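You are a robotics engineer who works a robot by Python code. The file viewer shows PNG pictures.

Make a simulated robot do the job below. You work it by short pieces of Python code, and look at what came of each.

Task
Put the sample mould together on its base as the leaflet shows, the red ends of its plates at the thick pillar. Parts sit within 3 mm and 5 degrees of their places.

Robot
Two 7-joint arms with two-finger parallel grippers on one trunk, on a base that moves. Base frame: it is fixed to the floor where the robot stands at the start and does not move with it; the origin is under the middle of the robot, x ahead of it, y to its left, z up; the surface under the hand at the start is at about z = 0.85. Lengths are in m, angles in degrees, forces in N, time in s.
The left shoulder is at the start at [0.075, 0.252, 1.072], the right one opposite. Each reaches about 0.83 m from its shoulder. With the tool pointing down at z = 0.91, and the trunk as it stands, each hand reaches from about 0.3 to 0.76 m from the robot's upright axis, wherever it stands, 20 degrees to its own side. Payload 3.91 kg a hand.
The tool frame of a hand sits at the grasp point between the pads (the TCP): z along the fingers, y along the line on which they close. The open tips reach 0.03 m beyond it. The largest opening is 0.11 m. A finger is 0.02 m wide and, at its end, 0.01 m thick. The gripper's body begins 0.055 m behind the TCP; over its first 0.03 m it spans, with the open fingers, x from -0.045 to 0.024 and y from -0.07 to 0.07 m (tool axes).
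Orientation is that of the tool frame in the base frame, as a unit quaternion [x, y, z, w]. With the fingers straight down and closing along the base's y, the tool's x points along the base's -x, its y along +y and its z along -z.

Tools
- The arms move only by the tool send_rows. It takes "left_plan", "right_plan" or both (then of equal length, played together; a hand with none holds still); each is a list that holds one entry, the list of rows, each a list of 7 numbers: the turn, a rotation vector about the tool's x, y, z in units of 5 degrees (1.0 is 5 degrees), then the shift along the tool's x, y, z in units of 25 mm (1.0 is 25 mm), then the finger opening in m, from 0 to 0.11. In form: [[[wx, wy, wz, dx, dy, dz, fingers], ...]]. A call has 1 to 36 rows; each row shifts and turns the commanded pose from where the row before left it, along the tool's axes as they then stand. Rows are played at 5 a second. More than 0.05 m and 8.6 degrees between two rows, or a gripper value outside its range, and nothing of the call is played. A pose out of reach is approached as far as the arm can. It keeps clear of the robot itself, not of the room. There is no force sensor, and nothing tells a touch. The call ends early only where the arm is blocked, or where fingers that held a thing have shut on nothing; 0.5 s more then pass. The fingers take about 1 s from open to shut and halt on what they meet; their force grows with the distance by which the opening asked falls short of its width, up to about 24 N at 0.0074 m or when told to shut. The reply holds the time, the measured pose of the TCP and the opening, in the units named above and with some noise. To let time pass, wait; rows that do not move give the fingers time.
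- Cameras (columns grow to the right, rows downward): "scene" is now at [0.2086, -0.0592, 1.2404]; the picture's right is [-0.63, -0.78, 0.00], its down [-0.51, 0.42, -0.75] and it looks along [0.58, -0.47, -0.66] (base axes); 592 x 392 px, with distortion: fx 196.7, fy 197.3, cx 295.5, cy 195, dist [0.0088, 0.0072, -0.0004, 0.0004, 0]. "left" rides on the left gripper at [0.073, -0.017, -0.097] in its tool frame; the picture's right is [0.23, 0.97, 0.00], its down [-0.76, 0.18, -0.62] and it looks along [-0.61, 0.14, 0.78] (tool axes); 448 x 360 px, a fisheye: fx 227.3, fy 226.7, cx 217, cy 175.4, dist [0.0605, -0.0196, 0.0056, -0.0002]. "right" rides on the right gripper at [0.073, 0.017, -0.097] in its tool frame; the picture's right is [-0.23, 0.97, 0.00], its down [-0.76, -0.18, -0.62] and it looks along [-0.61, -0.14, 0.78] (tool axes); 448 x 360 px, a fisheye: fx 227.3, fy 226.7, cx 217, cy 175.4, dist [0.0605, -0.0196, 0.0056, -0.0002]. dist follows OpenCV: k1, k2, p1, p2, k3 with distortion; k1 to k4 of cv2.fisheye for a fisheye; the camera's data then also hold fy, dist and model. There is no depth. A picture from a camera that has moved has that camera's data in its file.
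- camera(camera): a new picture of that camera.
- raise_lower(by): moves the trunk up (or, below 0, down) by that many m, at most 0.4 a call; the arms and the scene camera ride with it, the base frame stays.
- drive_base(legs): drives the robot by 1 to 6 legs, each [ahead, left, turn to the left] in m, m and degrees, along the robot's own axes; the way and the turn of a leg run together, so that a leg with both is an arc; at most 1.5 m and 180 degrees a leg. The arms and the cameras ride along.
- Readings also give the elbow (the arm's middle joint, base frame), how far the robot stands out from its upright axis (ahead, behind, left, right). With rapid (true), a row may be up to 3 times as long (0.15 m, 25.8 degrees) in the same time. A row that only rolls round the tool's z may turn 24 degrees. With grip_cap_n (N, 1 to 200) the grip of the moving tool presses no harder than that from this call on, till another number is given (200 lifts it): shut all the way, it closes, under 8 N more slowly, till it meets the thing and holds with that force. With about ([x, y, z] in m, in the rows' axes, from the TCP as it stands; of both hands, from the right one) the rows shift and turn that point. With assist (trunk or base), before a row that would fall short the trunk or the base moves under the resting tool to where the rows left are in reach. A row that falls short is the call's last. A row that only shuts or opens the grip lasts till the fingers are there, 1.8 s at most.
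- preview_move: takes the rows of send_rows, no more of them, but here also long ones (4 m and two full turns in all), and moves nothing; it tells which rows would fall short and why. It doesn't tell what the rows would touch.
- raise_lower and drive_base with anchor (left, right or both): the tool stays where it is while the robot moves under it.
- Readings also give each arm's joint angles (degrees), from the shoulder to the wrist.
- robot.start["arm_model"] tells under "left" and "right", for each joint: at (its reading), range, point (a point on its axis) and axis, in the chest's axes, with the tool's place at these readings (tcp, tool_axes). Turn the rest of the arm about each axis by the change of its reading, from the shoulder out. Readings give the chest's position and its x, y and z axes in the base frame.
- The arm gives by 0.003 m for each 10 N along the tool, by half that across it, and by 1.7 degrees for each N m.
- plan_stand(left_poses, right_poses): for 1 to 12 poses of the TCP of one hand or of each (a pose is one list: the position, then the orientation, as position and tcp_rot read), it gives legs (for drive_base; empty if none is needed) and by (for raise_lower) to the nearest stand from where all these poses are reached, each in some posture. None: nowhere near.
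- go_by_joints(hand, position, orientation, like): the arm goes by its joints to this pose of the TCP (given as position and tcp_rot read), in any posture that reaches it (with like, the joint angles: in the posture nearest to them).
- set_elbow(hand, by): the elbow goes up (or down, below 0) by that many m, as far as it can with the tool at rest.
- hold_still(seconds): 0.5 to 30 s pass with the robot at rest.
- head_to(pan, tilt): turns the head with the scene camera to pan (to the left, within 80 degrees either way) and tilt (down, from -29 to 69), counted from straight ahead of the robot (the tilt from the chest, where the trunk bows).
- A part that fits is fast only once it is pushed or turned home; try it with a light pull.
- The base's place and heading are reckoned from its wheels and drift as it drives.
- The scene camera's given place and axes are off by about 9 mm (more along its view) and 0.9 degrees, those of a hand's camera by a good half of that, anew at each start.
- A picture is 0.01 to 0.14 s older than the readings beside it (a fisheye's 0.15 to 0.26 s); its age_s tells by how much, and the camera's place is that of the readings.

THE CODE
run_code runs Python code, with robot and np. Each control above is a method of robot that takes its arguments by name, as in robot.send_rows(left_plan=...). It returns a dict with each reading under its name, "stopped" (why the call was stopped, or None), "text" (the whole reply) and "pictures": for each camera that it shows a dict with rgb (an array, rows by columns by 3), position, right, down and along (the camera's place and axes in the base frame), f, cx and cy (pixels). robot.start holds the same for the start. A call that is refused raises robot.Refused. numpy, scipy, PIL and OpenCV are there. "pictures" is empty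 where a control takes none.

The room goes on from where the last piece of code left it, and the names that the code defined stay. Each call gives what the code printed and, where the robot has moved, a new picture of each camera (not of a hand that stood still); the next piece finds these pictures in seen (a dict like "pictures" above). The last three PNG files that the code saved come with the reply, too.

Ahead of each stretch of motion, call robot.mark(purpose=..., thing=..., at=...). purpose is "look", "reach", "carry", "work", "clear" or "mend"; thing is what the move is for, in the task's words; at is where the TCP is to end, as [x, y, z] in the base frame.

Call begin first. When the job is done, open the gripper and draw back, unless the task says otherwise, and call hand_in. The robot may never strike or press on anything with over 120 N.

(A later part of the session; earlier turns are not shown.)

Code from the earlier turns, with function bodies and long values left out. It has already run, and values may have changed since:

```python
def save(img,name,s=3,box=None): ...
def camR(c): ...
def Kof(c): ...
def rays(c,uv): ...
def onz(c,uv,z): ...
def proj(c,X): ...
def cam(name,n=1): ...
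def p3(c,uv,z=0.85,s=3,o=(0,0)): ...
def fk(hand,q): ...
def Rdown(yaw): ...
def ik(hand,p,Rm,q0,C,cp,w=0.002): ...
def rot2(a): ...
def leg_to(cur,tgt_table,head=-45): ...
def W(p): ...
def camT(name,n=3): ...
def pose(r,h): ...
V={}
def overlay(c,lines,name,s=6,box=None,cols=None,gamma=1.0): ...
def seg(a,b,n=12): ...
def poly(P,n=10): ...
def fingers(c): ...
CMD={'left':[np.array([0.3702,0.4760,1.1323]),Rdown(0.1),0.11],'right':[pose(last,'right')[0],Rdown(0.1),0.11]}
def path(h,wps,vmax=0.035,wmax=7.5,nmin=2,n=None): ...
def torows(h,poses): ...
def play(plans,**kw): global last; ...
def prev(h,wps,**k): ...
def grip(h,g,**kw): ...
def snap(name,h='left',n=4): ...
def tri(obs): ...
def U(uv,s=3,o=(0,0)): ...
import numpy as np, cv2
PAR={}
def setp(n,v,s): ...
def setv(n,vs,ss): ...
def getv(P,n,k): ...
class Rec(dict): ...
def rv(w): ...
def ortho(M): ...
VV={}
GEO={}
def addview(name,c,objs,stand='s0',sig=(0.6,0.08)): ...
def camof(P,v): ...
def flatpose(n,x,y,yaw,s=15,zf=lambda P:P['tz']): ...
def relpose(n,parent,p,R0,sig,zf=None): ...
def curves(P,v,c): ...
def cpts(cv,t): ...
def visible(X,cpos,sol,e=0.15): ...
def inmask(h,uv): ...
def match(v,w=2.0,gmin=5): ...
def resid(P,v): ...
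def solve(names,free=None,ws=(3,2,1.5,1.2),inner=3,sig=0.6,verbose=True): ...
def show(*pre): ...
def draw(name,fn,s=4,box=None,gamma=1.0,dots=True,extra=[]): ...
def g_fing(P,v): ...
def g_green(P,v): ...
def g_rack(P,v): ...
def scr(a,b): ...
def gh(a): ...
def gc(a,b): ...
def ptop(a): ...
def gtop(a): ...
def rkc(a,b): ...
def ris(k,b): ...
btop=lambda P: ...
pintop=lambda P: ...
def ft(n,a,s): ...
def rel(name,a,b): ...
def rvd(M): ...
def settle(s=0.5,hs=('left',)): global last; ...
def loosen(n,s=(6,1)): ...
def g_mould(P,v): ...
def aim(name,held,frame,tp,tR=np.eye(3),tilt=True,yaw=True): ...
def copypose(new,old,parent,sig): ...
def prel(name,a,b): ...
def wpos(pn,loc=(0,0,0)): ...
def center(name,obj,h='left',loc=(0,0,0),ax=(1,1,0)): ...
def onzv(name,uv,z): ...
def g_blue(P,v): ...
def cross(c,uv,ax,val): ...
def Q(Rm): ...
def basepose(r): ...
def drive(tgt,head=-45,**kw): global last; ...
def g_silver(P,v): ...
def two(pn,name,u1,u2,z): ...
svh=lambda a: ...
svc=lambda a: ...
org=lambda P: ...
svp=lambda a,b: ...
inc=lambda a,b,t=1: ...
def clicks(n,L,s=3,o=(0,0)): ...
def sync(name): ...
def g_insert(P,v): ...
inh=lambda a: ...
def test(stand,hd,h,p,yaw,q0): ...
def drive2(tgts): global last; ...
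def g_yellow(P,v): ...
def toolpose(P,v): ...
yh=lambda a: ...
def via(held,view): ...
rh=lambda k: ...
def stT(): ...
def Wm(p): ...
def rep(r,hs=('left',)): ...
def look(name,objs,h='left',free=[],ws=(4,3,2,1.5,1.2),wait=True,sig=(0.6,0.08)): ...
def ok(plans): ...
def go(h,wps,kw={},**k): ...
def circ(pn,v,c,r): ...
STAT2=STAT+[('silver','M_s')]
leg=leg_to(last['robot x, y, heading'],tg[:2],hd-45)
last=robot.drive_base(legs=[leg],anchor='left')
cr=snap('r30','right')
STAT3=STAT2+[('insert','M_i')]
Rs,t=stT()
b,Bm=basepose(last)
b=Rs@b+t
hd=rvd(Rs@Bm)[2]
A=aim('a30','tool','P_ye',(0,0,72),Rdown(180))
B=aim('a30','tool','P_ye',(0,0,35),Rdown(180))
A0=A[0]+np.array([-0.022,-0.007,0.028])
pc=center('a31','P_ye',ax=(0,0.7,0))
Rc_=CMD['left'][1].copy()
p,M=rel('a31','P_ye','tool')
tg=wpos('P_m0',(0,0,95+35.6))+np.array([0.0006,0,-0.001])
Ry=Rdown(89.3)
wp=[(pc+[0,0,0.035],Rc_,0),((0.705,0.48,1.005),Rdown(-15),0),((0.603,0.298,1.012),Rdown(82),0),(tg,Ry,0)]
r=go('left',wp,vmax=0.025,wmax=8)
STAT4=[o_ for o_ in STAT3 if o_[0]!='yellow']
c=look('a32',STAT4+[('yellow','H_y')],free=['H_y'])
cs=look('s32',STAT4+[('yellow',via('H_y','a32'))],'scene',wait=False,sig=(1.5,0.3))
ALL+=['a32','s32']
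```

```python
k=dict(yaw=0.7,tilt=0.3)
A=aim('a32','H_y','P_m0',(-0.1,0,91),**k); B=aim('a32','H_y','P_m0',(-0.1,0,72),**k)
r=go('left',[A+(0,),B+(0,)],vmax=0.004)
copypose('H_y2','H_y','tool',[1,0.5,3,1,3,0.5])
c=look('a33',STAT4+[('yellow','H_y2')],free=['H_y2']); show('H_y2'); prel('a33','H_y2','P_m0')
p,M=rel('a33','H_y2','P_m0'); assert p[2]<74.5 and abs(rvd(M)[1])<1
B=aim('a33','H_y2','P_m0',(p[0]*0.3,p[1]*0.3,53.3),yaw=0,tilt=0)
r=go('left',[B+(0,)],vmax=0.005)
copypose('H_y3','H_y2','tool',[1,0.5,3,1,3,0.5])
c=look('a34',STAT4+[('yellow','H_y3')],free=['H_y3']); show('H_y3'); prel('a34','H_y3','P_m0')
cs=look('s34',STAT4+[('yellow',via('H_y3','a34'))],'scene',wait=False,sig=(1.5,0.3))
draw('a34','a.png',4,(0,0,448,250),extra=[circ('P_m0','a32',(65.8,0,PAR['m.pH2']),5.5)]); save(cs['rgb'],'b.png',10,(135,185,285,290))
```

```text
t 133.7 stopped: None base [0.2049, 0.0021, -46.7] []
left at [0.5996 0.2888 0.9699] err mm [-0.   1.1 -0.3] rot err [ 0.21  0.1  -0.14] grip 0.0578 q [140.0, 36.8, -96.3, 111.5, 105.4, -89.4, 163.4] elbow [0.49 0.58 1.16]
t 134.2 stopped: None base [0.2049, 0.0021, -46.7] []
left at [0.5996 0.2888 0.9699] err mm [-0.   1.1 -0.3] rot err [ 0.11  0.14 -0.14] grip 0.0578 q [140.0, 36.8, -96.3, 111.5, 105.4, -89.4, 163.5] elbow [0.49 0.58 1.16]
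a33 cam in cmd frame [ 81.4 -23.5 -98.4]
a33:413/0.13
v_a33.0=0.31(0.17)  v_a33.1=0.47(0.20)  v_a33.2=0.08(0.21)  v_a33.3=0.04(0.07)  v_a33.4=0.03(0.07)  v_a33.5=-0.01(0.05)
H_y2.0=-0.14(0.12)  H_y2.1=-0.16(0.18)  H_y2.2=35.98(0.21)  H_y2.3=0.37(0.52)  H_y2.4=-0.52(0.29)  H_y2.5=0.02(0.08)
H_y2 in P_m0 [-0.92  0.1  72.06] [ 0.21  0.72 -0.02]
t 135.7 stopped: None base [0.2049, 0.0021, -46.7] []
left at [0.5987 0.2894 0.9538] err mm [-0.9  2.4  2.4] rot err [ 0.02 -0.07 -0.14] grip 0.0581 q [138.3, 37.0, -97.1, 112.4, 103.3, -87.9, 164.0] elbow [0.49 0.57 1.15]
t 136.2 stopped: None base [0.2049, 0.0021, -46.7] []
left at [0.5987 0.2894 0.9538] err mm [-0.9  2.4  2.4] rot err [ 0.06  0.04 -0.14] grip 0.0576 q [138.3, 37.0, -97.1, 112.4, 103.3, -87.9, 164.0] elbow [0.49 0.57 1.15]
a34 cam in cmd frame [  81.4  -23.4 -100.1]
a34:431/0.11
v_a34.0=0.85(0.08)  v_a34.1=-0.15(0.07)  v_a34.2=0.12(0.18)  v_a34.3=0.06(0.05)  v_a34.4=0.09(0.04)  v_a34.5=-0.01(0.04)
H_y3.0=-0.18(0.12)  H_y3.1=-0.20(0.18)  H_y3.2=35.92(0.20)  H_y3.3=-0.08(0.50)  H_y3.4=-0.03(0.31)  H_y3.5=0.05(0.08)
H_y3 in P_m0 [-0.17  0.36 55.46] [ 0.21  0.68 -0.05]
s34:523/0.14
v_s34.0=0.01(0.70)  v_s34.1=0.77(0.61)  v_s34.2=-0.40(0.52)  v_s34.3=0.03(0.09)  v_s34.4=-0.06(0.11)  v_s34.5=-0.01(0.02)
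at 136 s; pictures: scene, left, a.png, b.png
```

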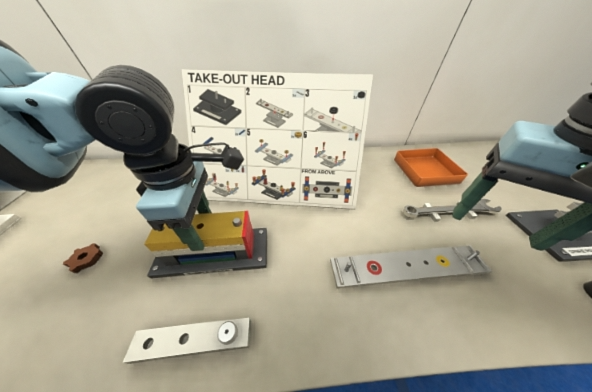

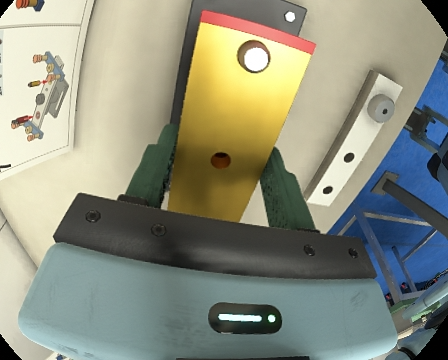

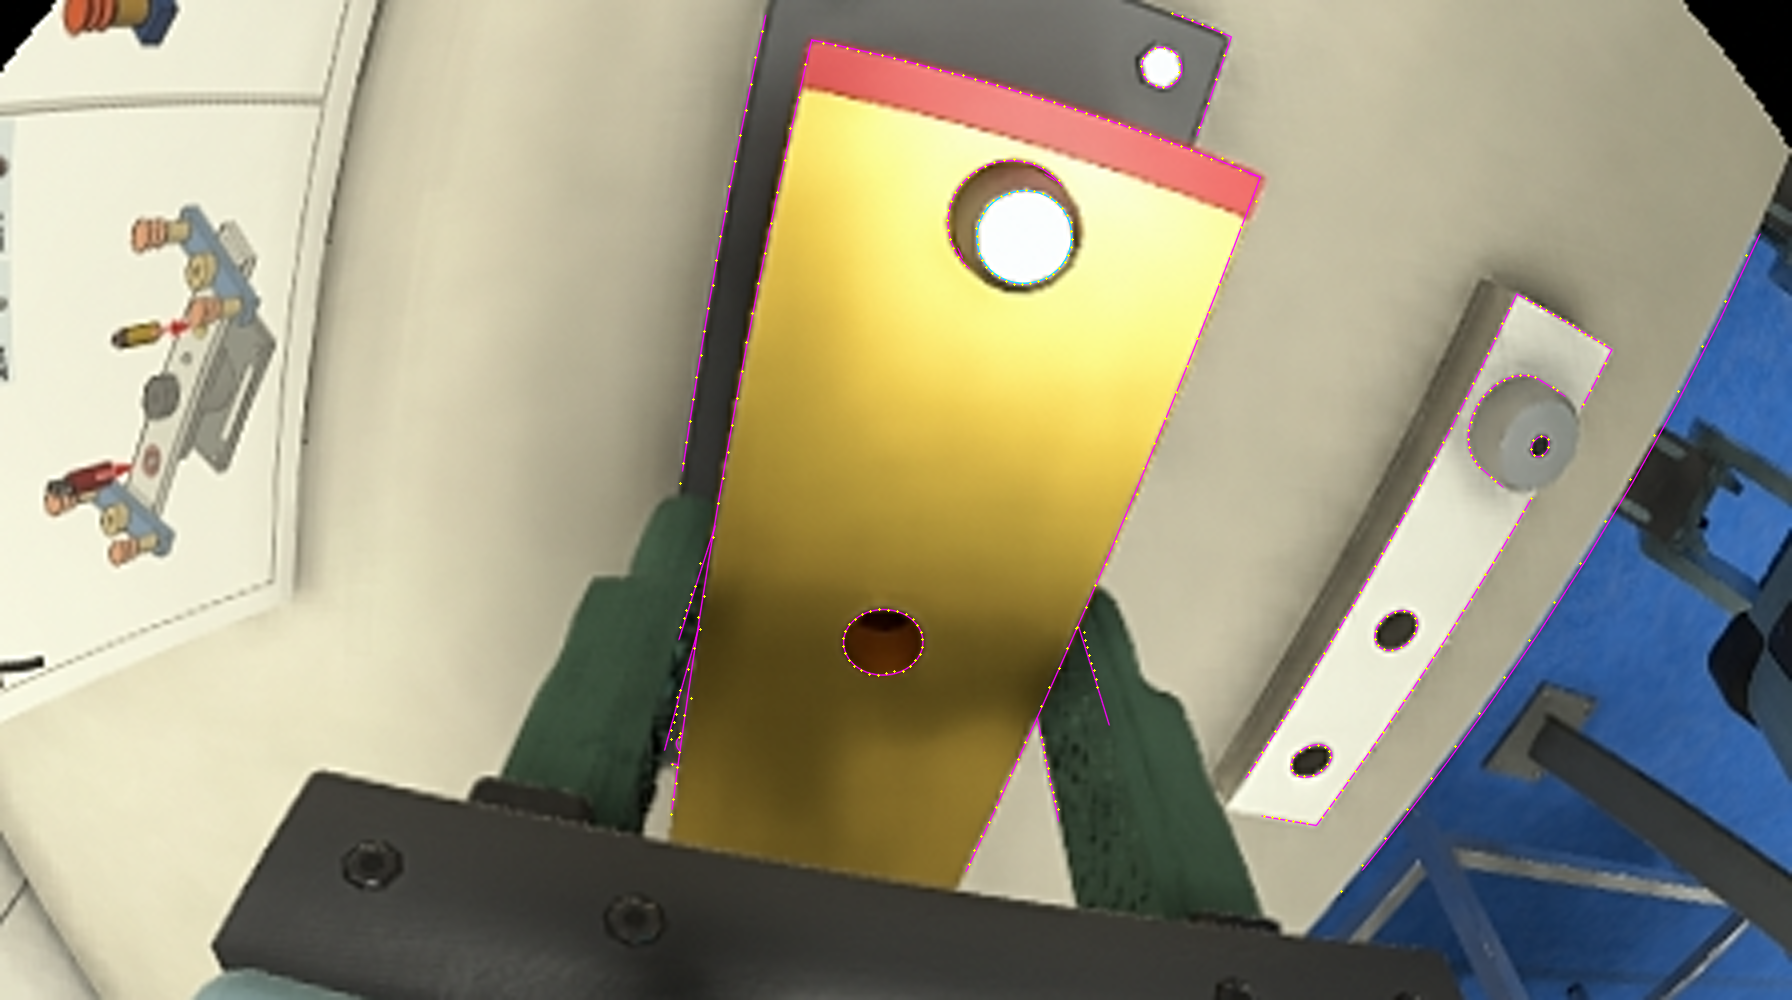

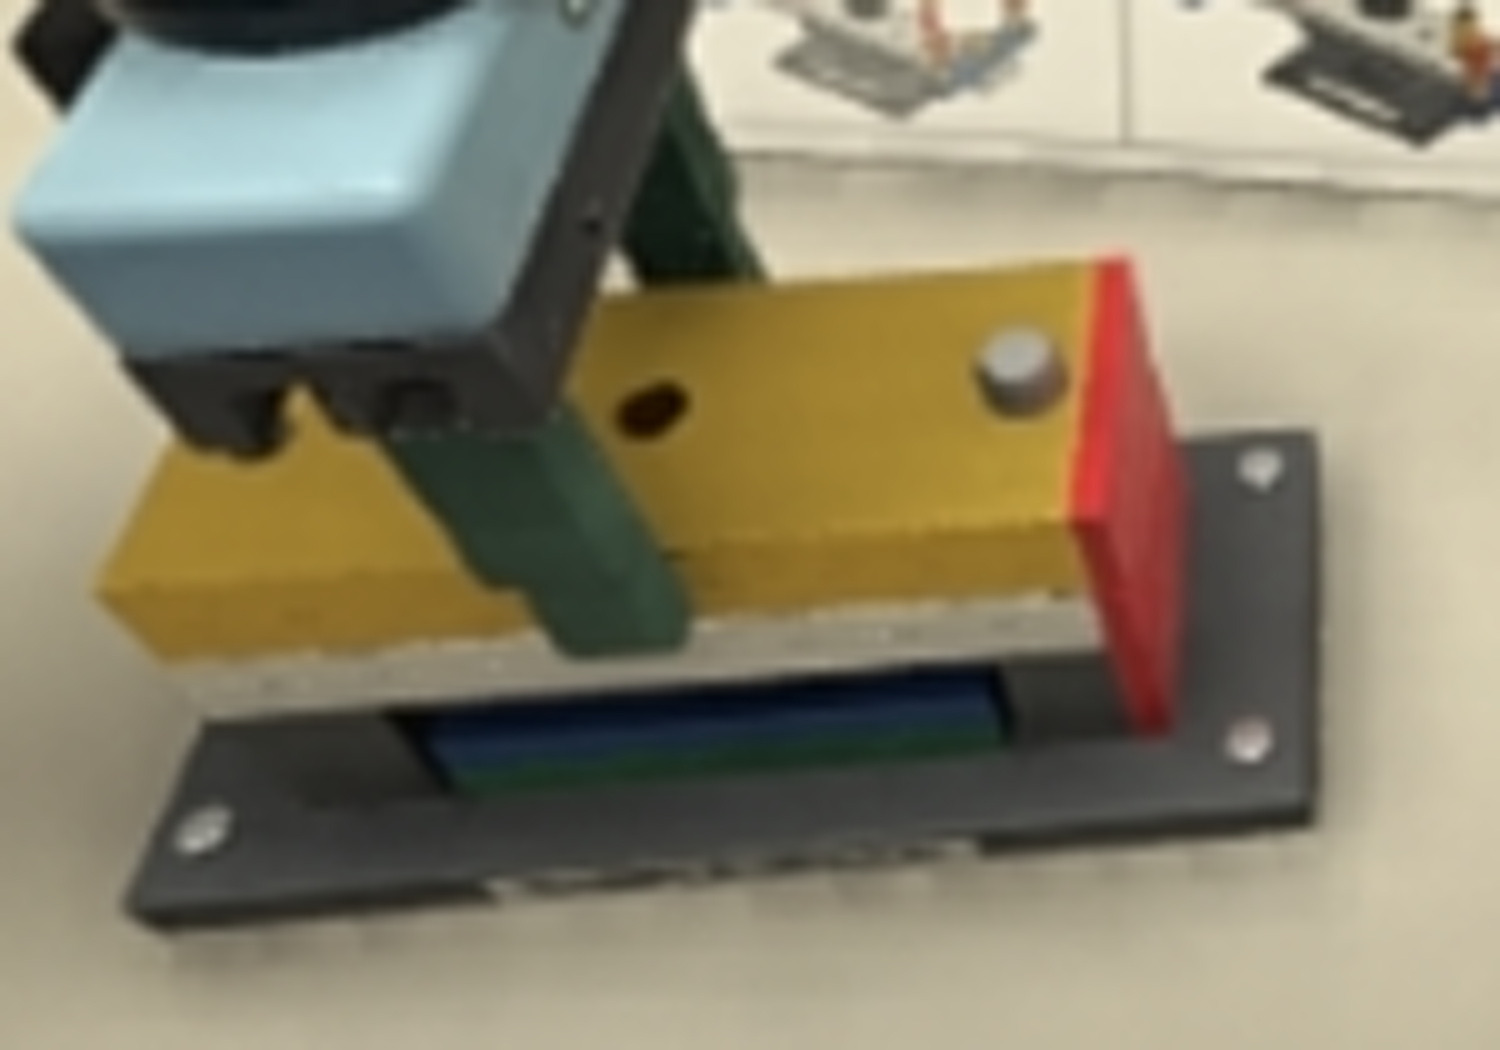

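```python
pc,Rc_=CMD['left'][0].copy(),CMD['left'][1].copy()
robot.mark(purpose='clear',thing='yellow plate',at=Wm(pc+[0,0,0.04]))
r=grip('left',0.074)
pb=wpos('P_b0',(0,0,32.6))+np.array([0.0003,-0.001,-0.0006]); print(pb); show('bu.','P_b0')
robot.mark(purpose='reach',thing='sprue bush',at=Wm(pb))
Rb=Rdown(45)
wp=[(pc+[0,0,0.03],Rc_,0.074),((0.56,0.277,0.995),Rdown(76),0.066),((0.485,0.25,0.975),Rdown(53),0.054),(pb+[0,0,0.03],Rb,0.05),(pb,Rb,0.046)]
r=go('left',wp,vmax=0.024)
relpose('M_y','P_m0',(-0.1,0.2,55),np.eye(3),[0.6,0.6,1.5,0,0,0.4])
STAT5=STAT4+[('yellow','M_y')]
c=look('a35',STAT5); ALL+=['a33','a34','a35']; solve(ALL,ws=(2,1.5,1.2),verbose=False); prel('a35','P_b0','tool'); show('M_y','bu.')
draw('a35','a.png',4,(0,0,448,260))
```

```text
t 136.8 stopped: None base [0.2049, 0.0021, -46.7] []
left at [0.6004 0.2885 0.9526] err mm [0.8 1.4 1.2] rot err [ 0.06  0.04 -0.14] grip 0.0738 q [138.1, 37.0, -97.2, 112.4, 103.1, -87.7, 164.1] elbow [0.49 0.58 1.15]
[0.4495 0.2344 0.899 ]
bu.R=13.82(0.04)  bu.H=12.13(0.11)  bu.hr=2.71(0.06)
P_b0.0=54.86(0.07)  P_b0.1=0.04(0.06)  P_b0.2=0.00(0.00)  P_b0.3=0.00(0.00)  P_b0.4=0.00(0.00)  P_b0.5=0.00(0.00)
t 139.6 stopped: None base [0.2049, 0.0021, -46.7] []
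left at [0.4486 0.2365 0.8982] err mm [-0.8  2.1 -0.8] rot err [-0.08 -0.24  0.04] grip 0.0468 q [133.2, 28.8, -96.6, 138.1, 95.7, -81.8, 153.9] elbow [0.52 0.53 1.13]
t 140.1 stopped: None base [0.2049, 0.0021, -46.7] []
left at [0.4488 0.2365 0.8982] err mm [-0.6  2.2 -0.8] rot err [-0.08 -0.24  0.04] grip 0.0468 q [133.2, 28.8, -96.6, 138.1, 95.7, -81.8, 153.8] elbow [0.52 0.53 1.13]
a35 cam in cmd frame [ 70.9 -24.2 -95.5]
a35:208/0.21
v_a35.0=0.02(0.10)  v_a35.1=0.41(0.12)  v_a35.2=0.53(0.18)  v_a35.3=0.03(0.07)  v_a35.4=0.06(0.07)  v_a35.5=0.02(0.05)
P_b0 in tool [ 1.04 -0.48 31.09] [166.53 -67.76   0.01]
M_y.0=-0.00(0.43)  M_y.1=0.22(0.59)  M_y.2=55.00(1.50)  M_y.3=0.00(0.00)  M_y.4=0.00(0.00)  M_y.5=-0.01(0.40)
bu.R=13.82(0.04)  bu.H=12.12(0.10)  bu.hr=2.73(0.05)
at 140 s; pictures: scene, left, a.png
```

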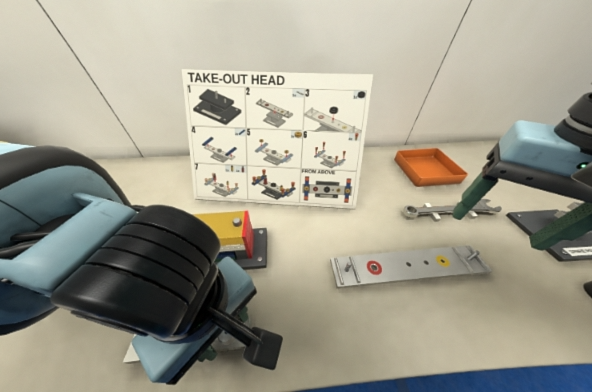

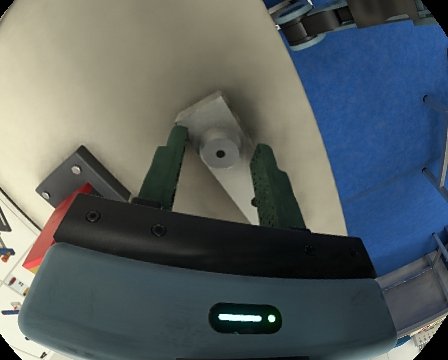

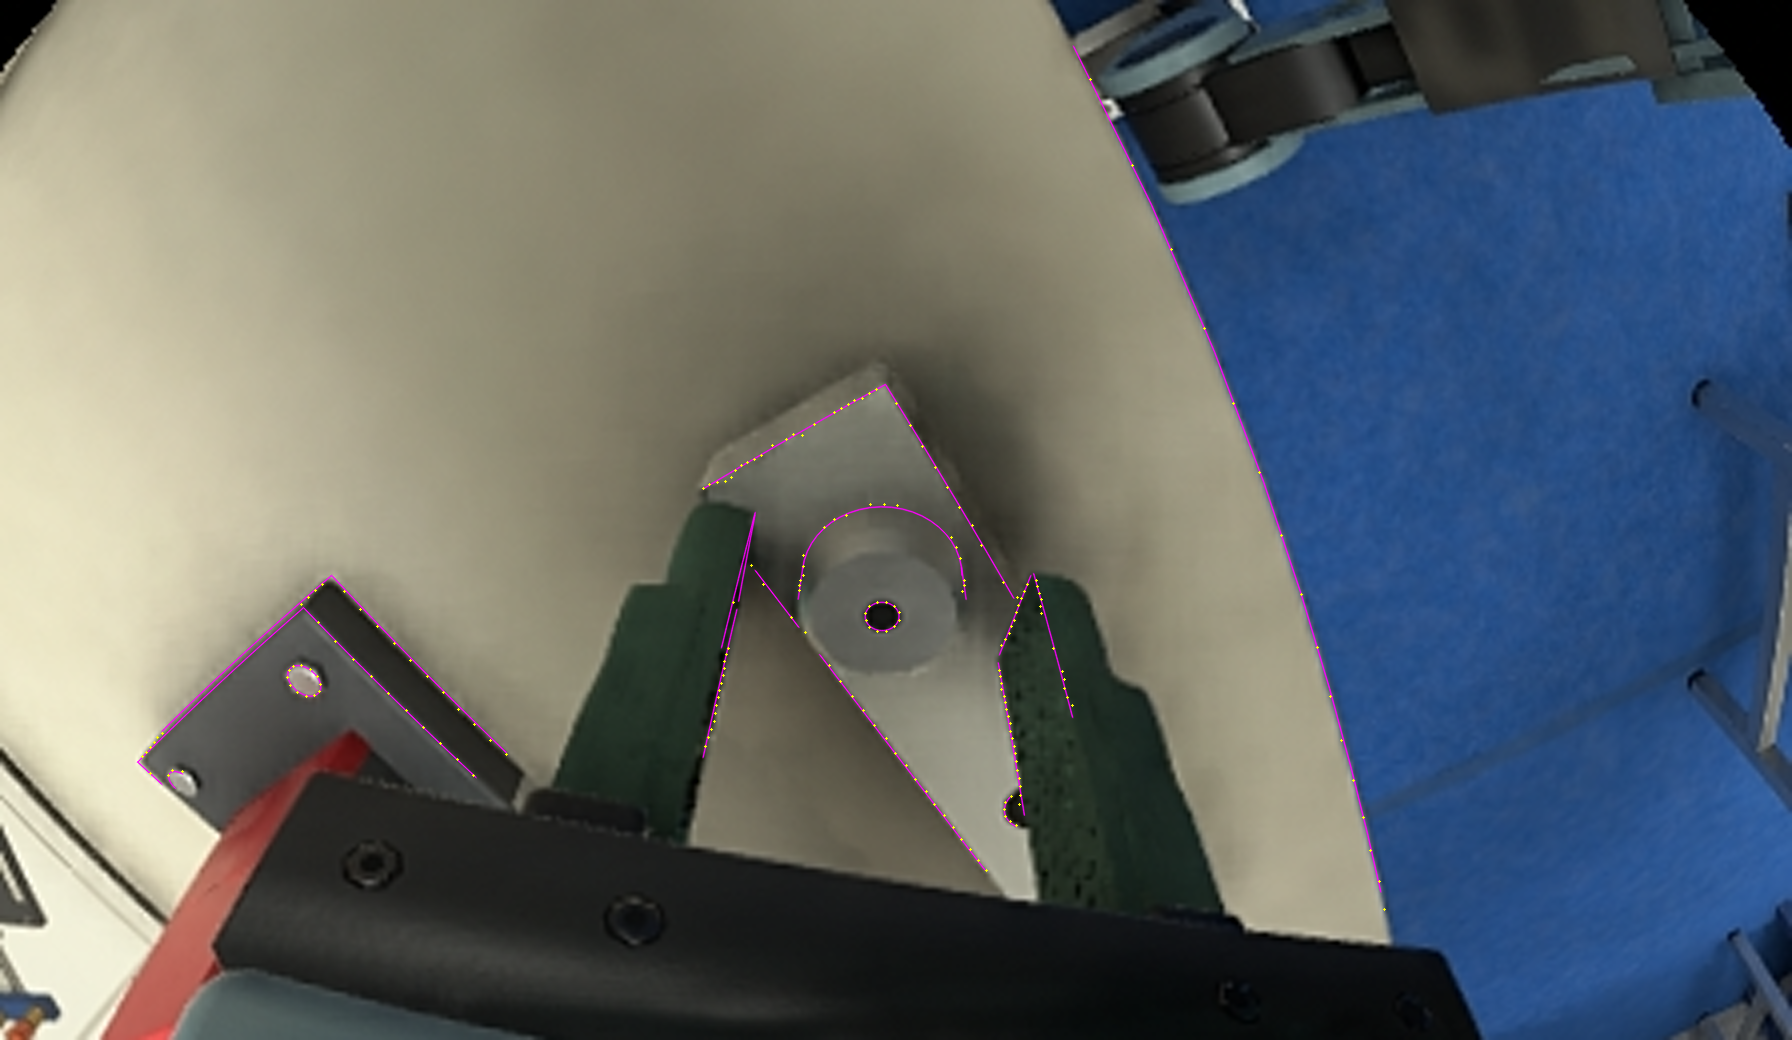

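```python
pc=center('a35','P_b0')+[0,0,0.0016]; Rc_=CMD['left'][1].copy()
r=play({'left':[(pc,Rc_,0.041),(pc,Rc_,0.0)]}); assert 0.024<r['left_grip_width']<0.03
tg=wpos('M_y',(0,0,23+23+32.7))+np.array([0,-0.0012,-0.001])
robot.mark(purpose='carry',thing='sprue bush',at=Wm(tg-[0,0,0.023]))
wp=[(pc+[0,0,0.028],Rc_,0),((0.485,0.25,0.98),Rc_,0),((0.55,0.273,1.008),Rdown(50),0),(tg+[-0.006,-0.002,0.009],Rdown(55),0),(tg,Rdown(55),0)]
r=go('left',wp,vmax=0.02)
relpose('H_u','tool',(0,0,32.7),Rdown(0),[1,0.3,1,0.5,0.7,0])
setp('bu.Rt',13,1)
GEO['bush2']=lambda P,v:[('cyl','head',0,0,P['bu.R'],0,P['bu.H']-1.5,'bv'),('cir','h',0,0,P['bu.hr'],P['bu.H']),('cir','t',0,0,P['bu.Rt'],P['bu.H'])]
STAT6=[o_ for o_ in STAT5 if o_[0]!='bush']
c=look('a36',STAT6+[('bush2','H_u')],free=['H_u','M_y','bu.Rt']); cs=look('s36',STAT6+[('bush2',via('H_u','a36'))],'scene',wait=False,sig=(1.5,0.3))
prel('a36','H_u','M_y'); ALL+=['a36','s36']; solve(ALL,ws=(1.5,1.2),verbose=False); prel('a36','H_u','M_y'); show('H_u','M_y','bu.')
draw('a36','a.png',5,(100,0,400,230)); save(cs['rgb'],'b.png',10,(135,175,285,290)); save(c['rgb'],'c.png',10,(170,90,280,190))
```

```text
t 140.8 stopped: None base [0.2049, 0.0021, -46.7] []
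left at [0.4505 0.2351 0.9003] err mm [ 1.4  1.8 -0.3] rot err [-0.08 -0.24  0.04] grip 0.0266 q [133.3, 28.5, -96.4, 137.9, 96.0, -81.9, 153.9] elbow [0.52 0.53 1.13]
t 143.8 stopped: None base [0.2049, 0.0021, -46.7] []
left at [0.6005 0.2884 0.996 ] err mm [1.  0.9 0.2] rot err [-0.1   0.23 -0.09] grip 0.0265 q [139.5, 36.6, -91.5, 109.9, 106.7, -93.7, 128.9] elbow [0.49 0.57 1.16]
t 144.3 stopped: None base [0.2049, 0.0021, -46.7] []
left at [0.6003 0.2883 0.9961] err mm [0.8 0.9 0.3] rot err [-0.1   0.23 -0.09] grip 0.0265 q [139.5, 36.7, -91.4, 110.0, 106.8, -93.7, 129.0] elbow [0.49 0.57 1.16]
a36 cam in cmd frame [ 73.9 -27.  -98.2]
a36:453/0.11
v_a36.0=-0.09(0.14)  v_a36.1=-0.33(0.11)  v_a36.2=-0.15(0.22)  v_a36.3=0.04(0.05)  v_a36.4=-0.02(0.06)  v_a36.5=-0.01(0.03)
s36:556/0.13
v_s36.0=0.33(0.65)  v_s36.1=0.75(0.56)  v_s36.2=0.55(0.48)  v_s36.3=-0.02(0.08)  v_s36.4=0.02(0.10)  v_s36.5=0.02(0.02)
H_u in M_y [ 0.32 -0.   44.73] [  0.01   0.5  145.55]
H_u in M_y [ 0.22  0.01 44.56] [ -0.06   0.52 145.56]
H_u.0=0.33(0.33)  H_u.1=-0.15(0.13)  H_u.2=33.23(0.55)  H_u.3=-0.14(0.45)  H_u.4=0.02(0.63)  H_u.5=0.00(0.00)
M_y.0=0.27(0.10)  M_y.1=0.42(0.14)  M_y.2=55.33(0.30)  M_y.3=0.00(0.00)  M_y.4=0.00(0.00)  M_y.5=-0.03(0.09)
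bu.R=13.82(0.04)  bu.H=12.12(0.10)  bu.hr=2.74(0.05)  bu.Rt=11.95(0.11)
at 144 s; pictures: scene, left, a.png, b.png, c.png
```

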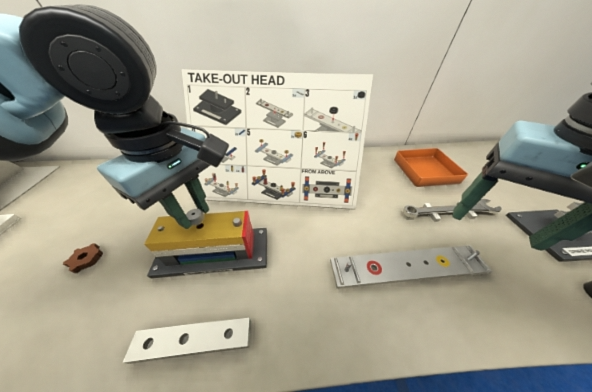

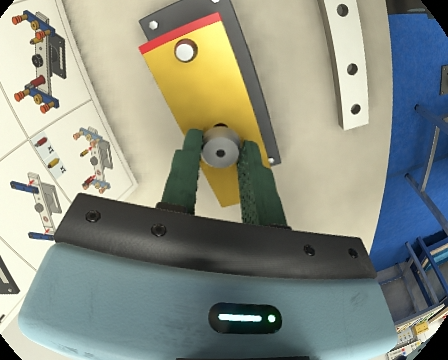

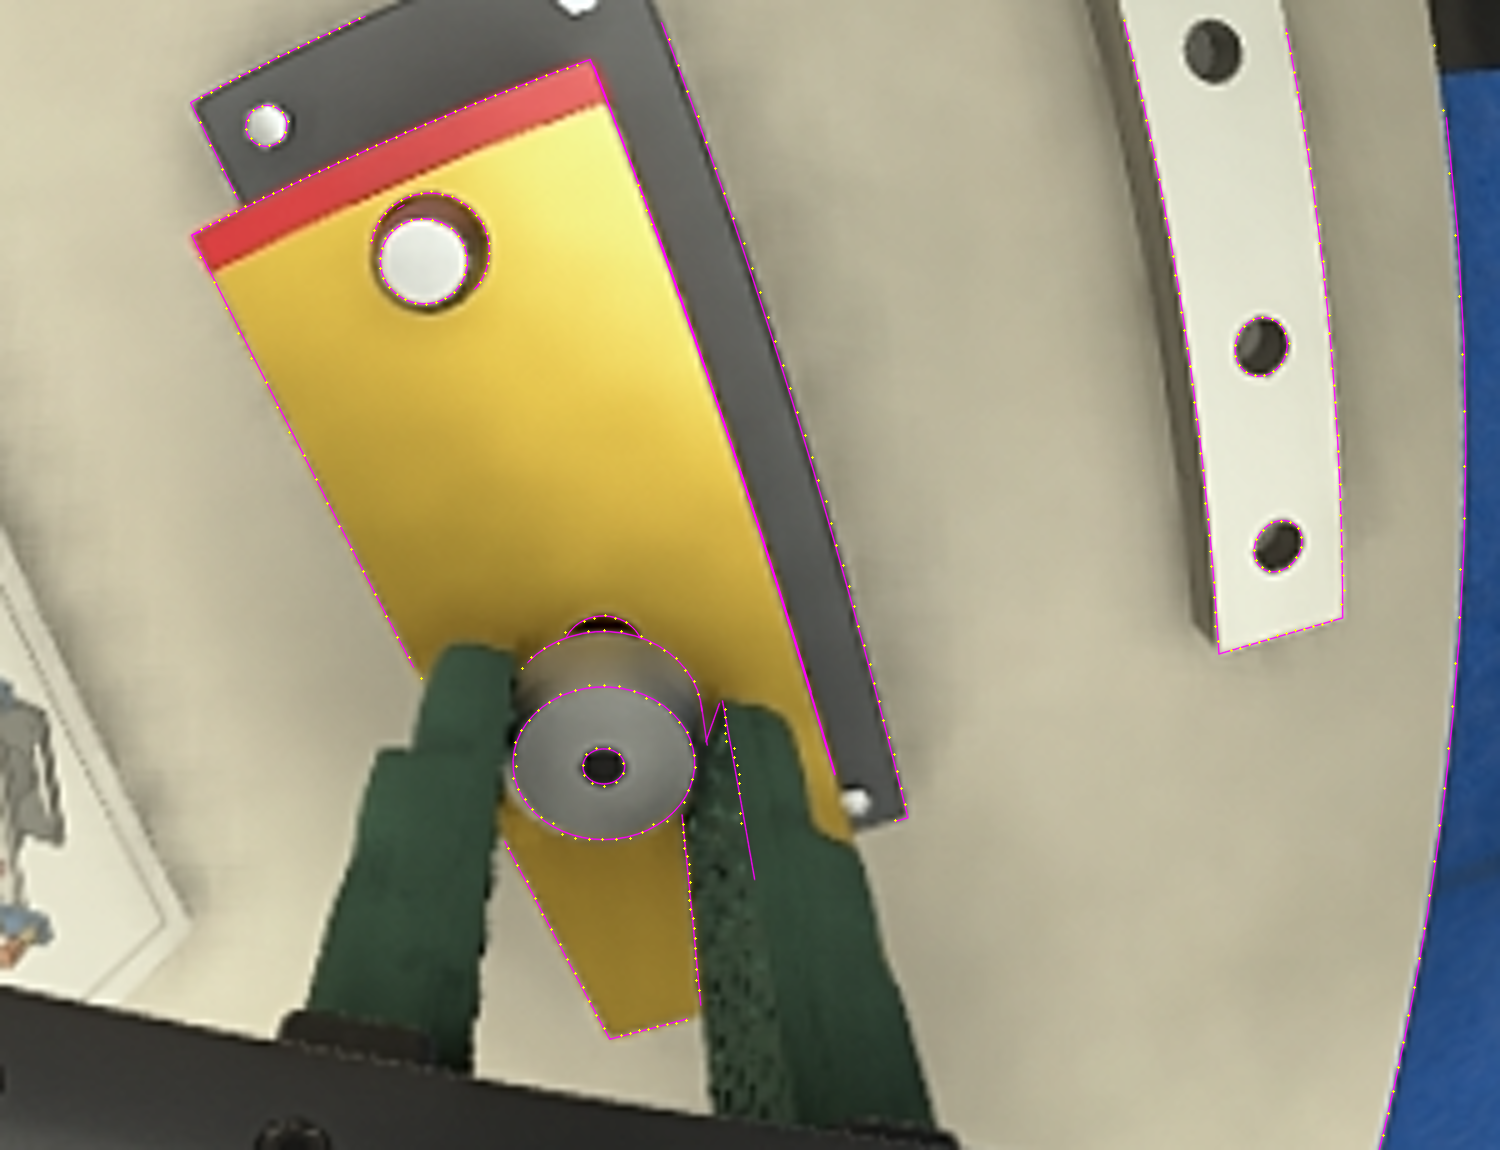

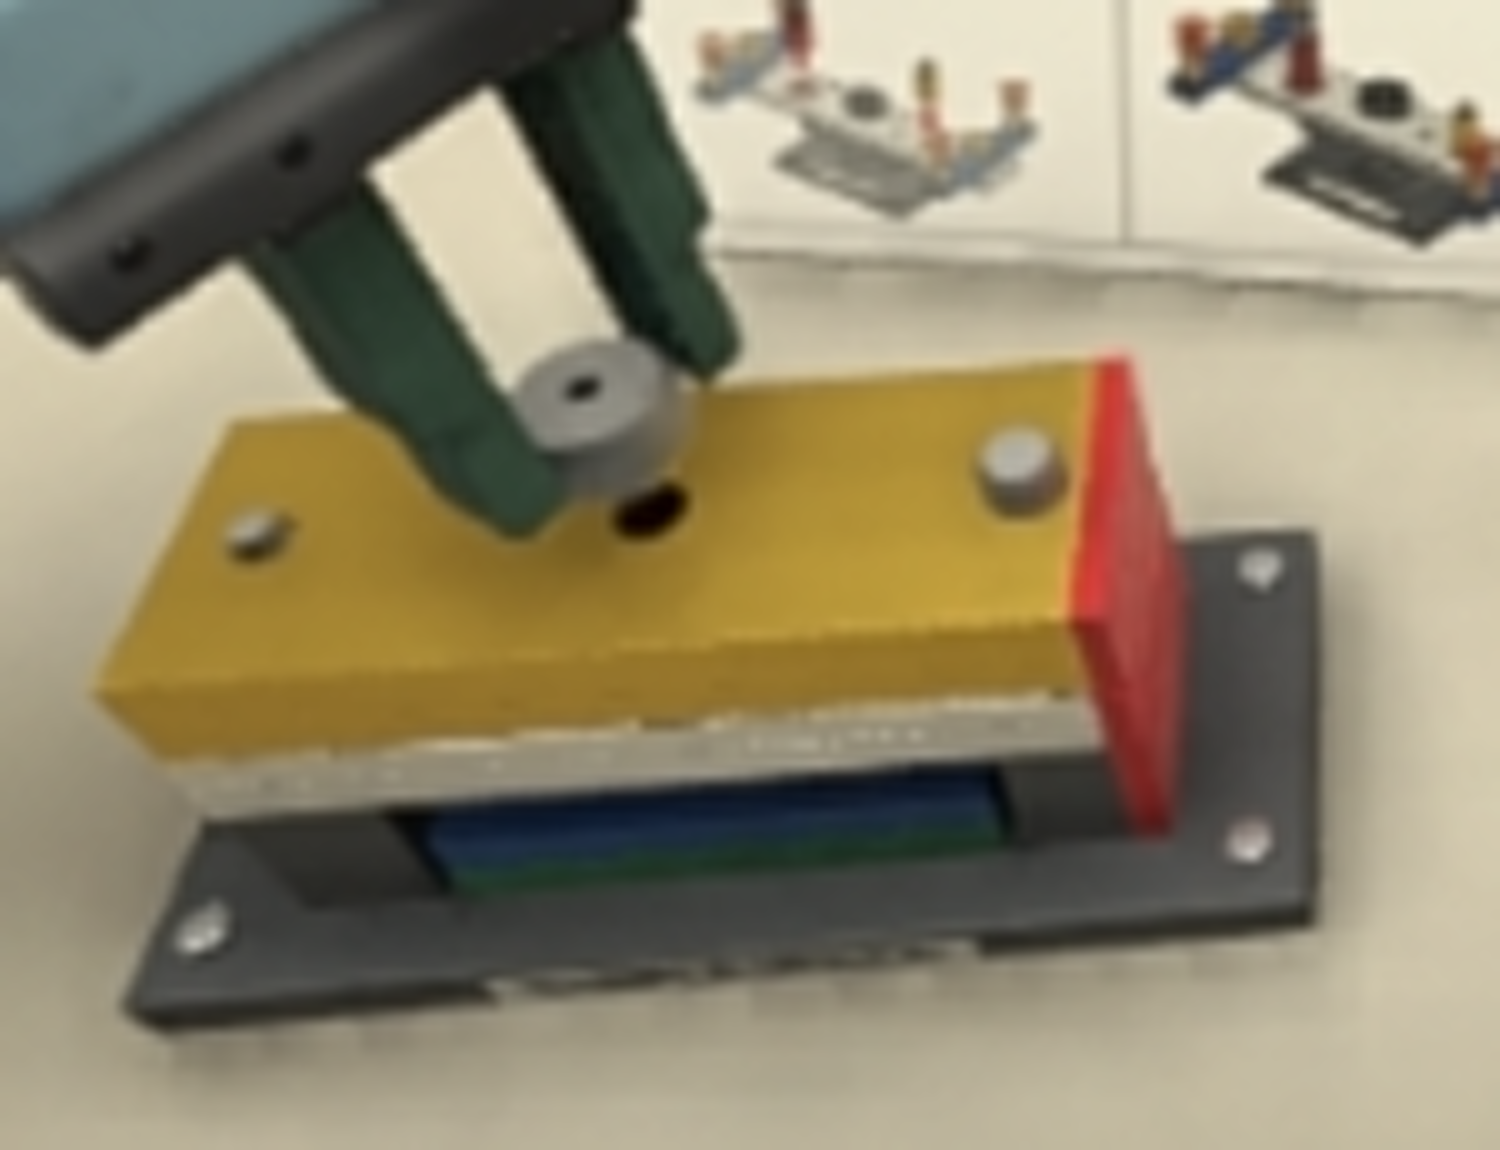

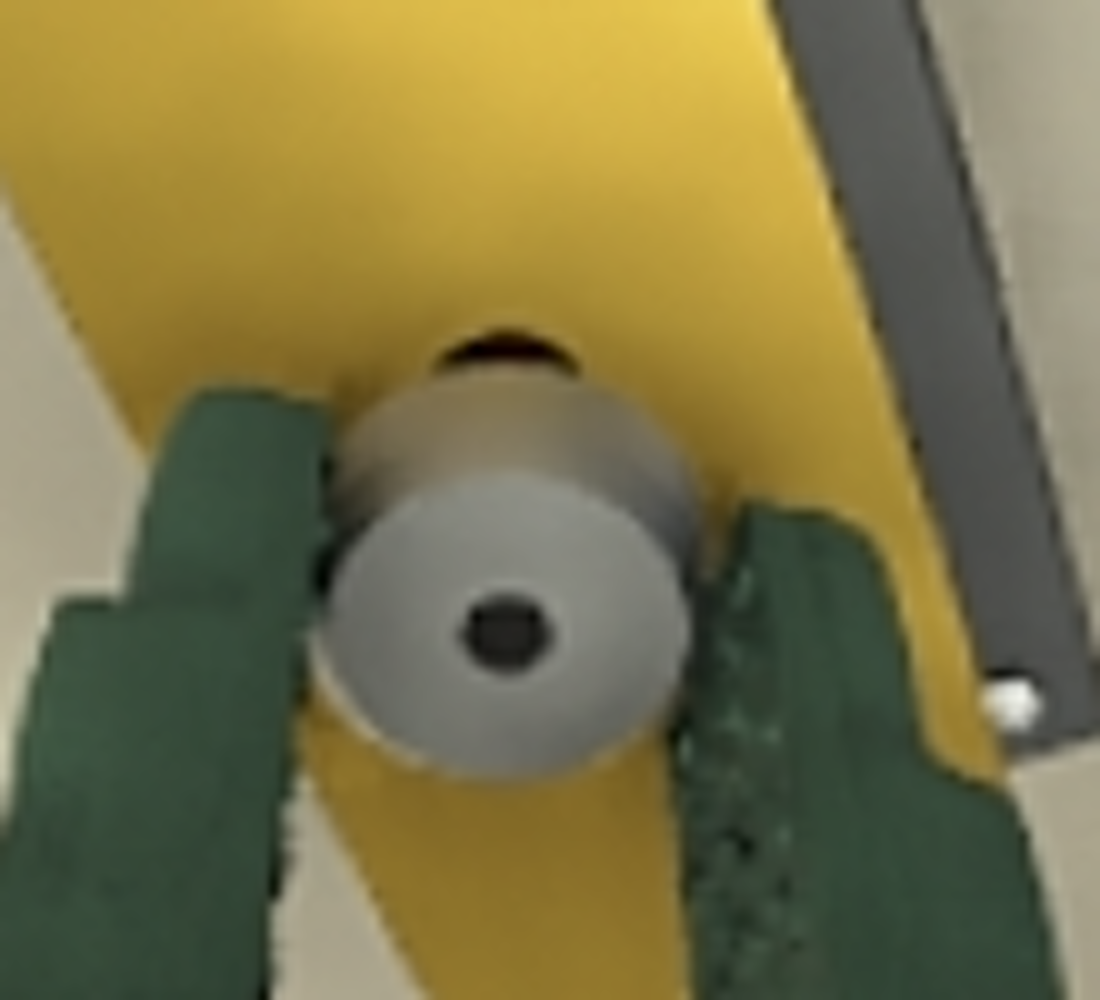

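```python
k=dict(yaw=0,tilt=0)
A=aim('a36','H_u','M_y',(0,0,40),**k); B=aim('a36','H_u','M_y',(0,0,21.5),**k)
r=go('left',[A+(0,),B+(0,)],vmax=0.004)
copypose('H_u2','H_u','tool',[0.4,0.3,3,1,3,0])
c=look('a37',STAT6+[('bush2','H_u2')],free=['H_u2']); show('H_u2'); prel('a37','H_u2','M_y'); prel('a37','tool','M_y')
cs=snap('s37','scene')
draw('a37','a.png',5,(100,0,400,230),dots=False,extra=[circ('M_y','a37',(0,0,PAR['ye.T']),13.8)]); save(cs['rgb'],'b.png',10,(135,175,285,290))
```

```text
t 146.0 stopped: None base [0.2049, 0.0021, -46.7] []
left at [0.6    0.288  0.9751] err mm [0.6 0.3 2.4] rot err [-0.18  0.15 -0.1 ] grip 0.0265 q [137.4, 37.1, -92.4, 111.4, 104.3, -91.9, 129.5] elbow [0.49 0.58 1.15]
t 146.5 stopped: None base [0.2049, 0.0021, -46.7] []
left at [0.6    0.288  0.9751] err mm [0.6 0.3 2.4] rot err [-0.16 -0.02 -0.1 ] grip 0.0265 q [137.4, 37.1, -92.4, 111.4, 104.3, -91.9, 129.6] elbow [0.49 0.58 1.15]
a37 cam in cmd frame [ 75.4 -27.4 -99.7]
a37:440/0.13
v_a37.0=-0.40(0.10)  v_a37.1=1.14(0.06)  v_a37.2=0.16(0.18)  v_a37.3=0.13(0.04)  v_a37.4=0.06(0.05)  v_a37.5=-0.04(0.03)
H_u2.0=0.40(0.30)  H_u2.1=-0.20(0.17)  H_u2.2=32.58(0.51)  H_u2.3=-0.21(0.71)  H_u2.4=-0.83(0.83)  H_u2.5=0.00(0.00)
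H_u2 in M_y [-0.13 -0.44 24.29] [  1.08   0.2  145.56]
tool in M_y [-0.6  -0.35 56.87] [171.89 -53.26   0.1 ]
at 147 s; pictures: scene, left, a.png, b.png
```

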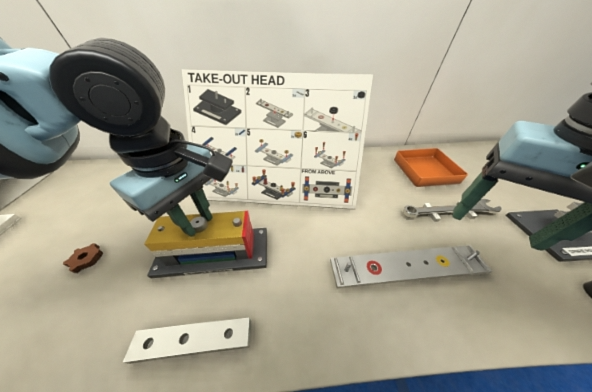

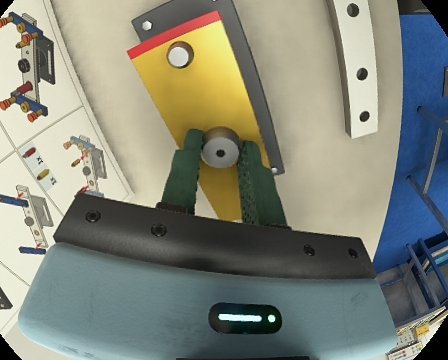

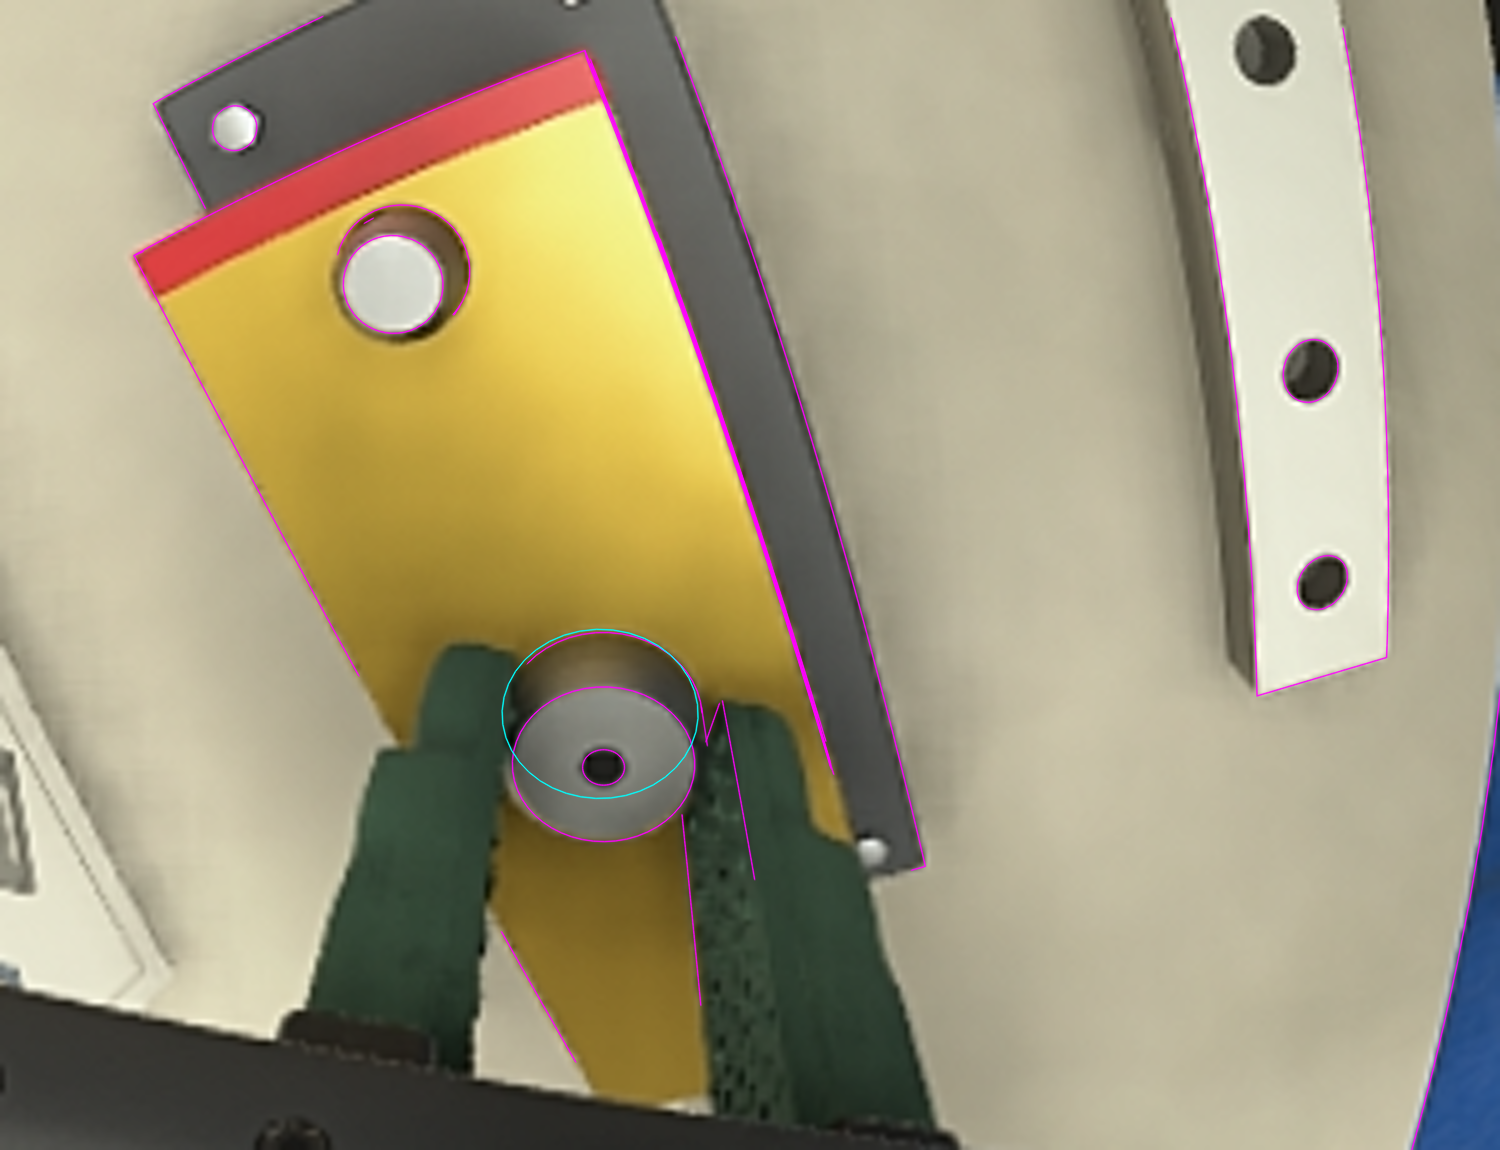

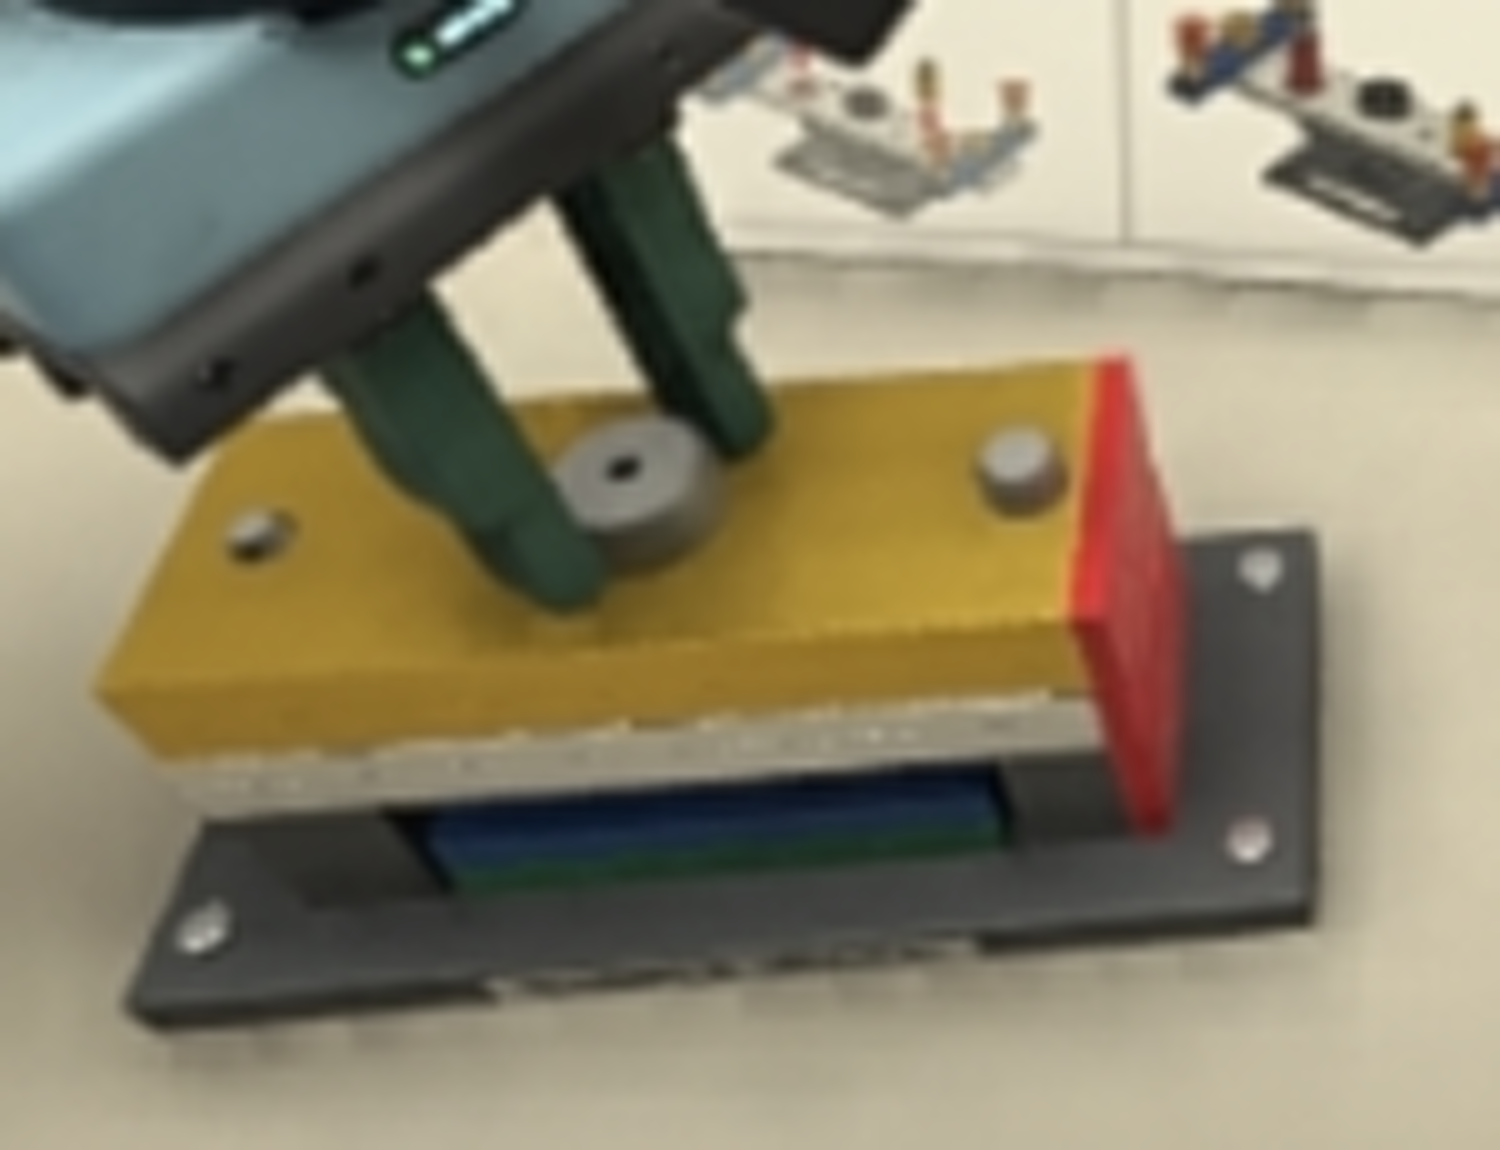

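```python
pc,Rc_=CMD['left'][0].copy(),CMD['left'][1].copy()
robot.mark(purpose='work',thing='sprue bush',at=Wm(pc))
r=go('left',[(pc-[0,0,0.0035],Rc_,0)],vmax=0.002)
copypose('H_u3','H_u2','tool',[0.3,0.3,3,1,1,0])
c=look('a38',STAT6+[('bush2','H_u3')],free=['H_u3']); show('H_u3'); prel('a38','H_u3','M_y'); prel('a38','tool','M_y')
d=abs(V['a37']['rgb'].astype(float)-c['rgb']); save(np.clip(d*4,0,255),'a.png',3)
```

```text
t 147.5 stopped: None base [0.2049, 0.0021, -46.7] []
left at [0.5999 0.288  0.9749] err mm [0.4 0.3 5.7] rot err [-0.31 -0.19 -0.1 ] grip 0.0266 q [137.3, 37.2, -92.4, 111.5, 104.0, -91.8, 129.7] elbow [0.49 0.58 1.15]
t 148.0 stopped: None base [0.2049, 0.0021, -46.7] []
left at [0.5999 0.288  0.9749] err mm [0.4 0.3 5.7] rot err [-0.31 -0.19 -0.1 ] grip 0.0265 q [137.3, 37.2, -92.4, 111.5, 104.1, -91.8, 129.7] elbow [0.49 0.58 1.15]
a38 cam in cmd frame [  75.   -26.8 -102.8]
a38:439/0.12
v_a38.0=-0.38(0.10)  v_a38.1=0.79(0.06)  v_a38.2=0.09(0.18)  v_a38.3=0.10(0.04)  v_a38.4=0.04(0.05)  v_a38.5=0.02(0.03)
H_u3.0=0.45(0.24)  H_u3.1=-0.20(0.16)  H_u3.2=32.38(0.46)  H_u3.3=0.01(0.71)  H_u3.4=-0.06(0.66)  H_u3.5=0.00(0.00)
H_u3 in M_y [-0.06 -0.45 24.16] [  1.13  -0.08 145.6 ]
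tool in M_y [-0.61 -0.42 56.54] [-171.83   53.18   -0.13]
at 148 s; pictures: scene, a.png
```

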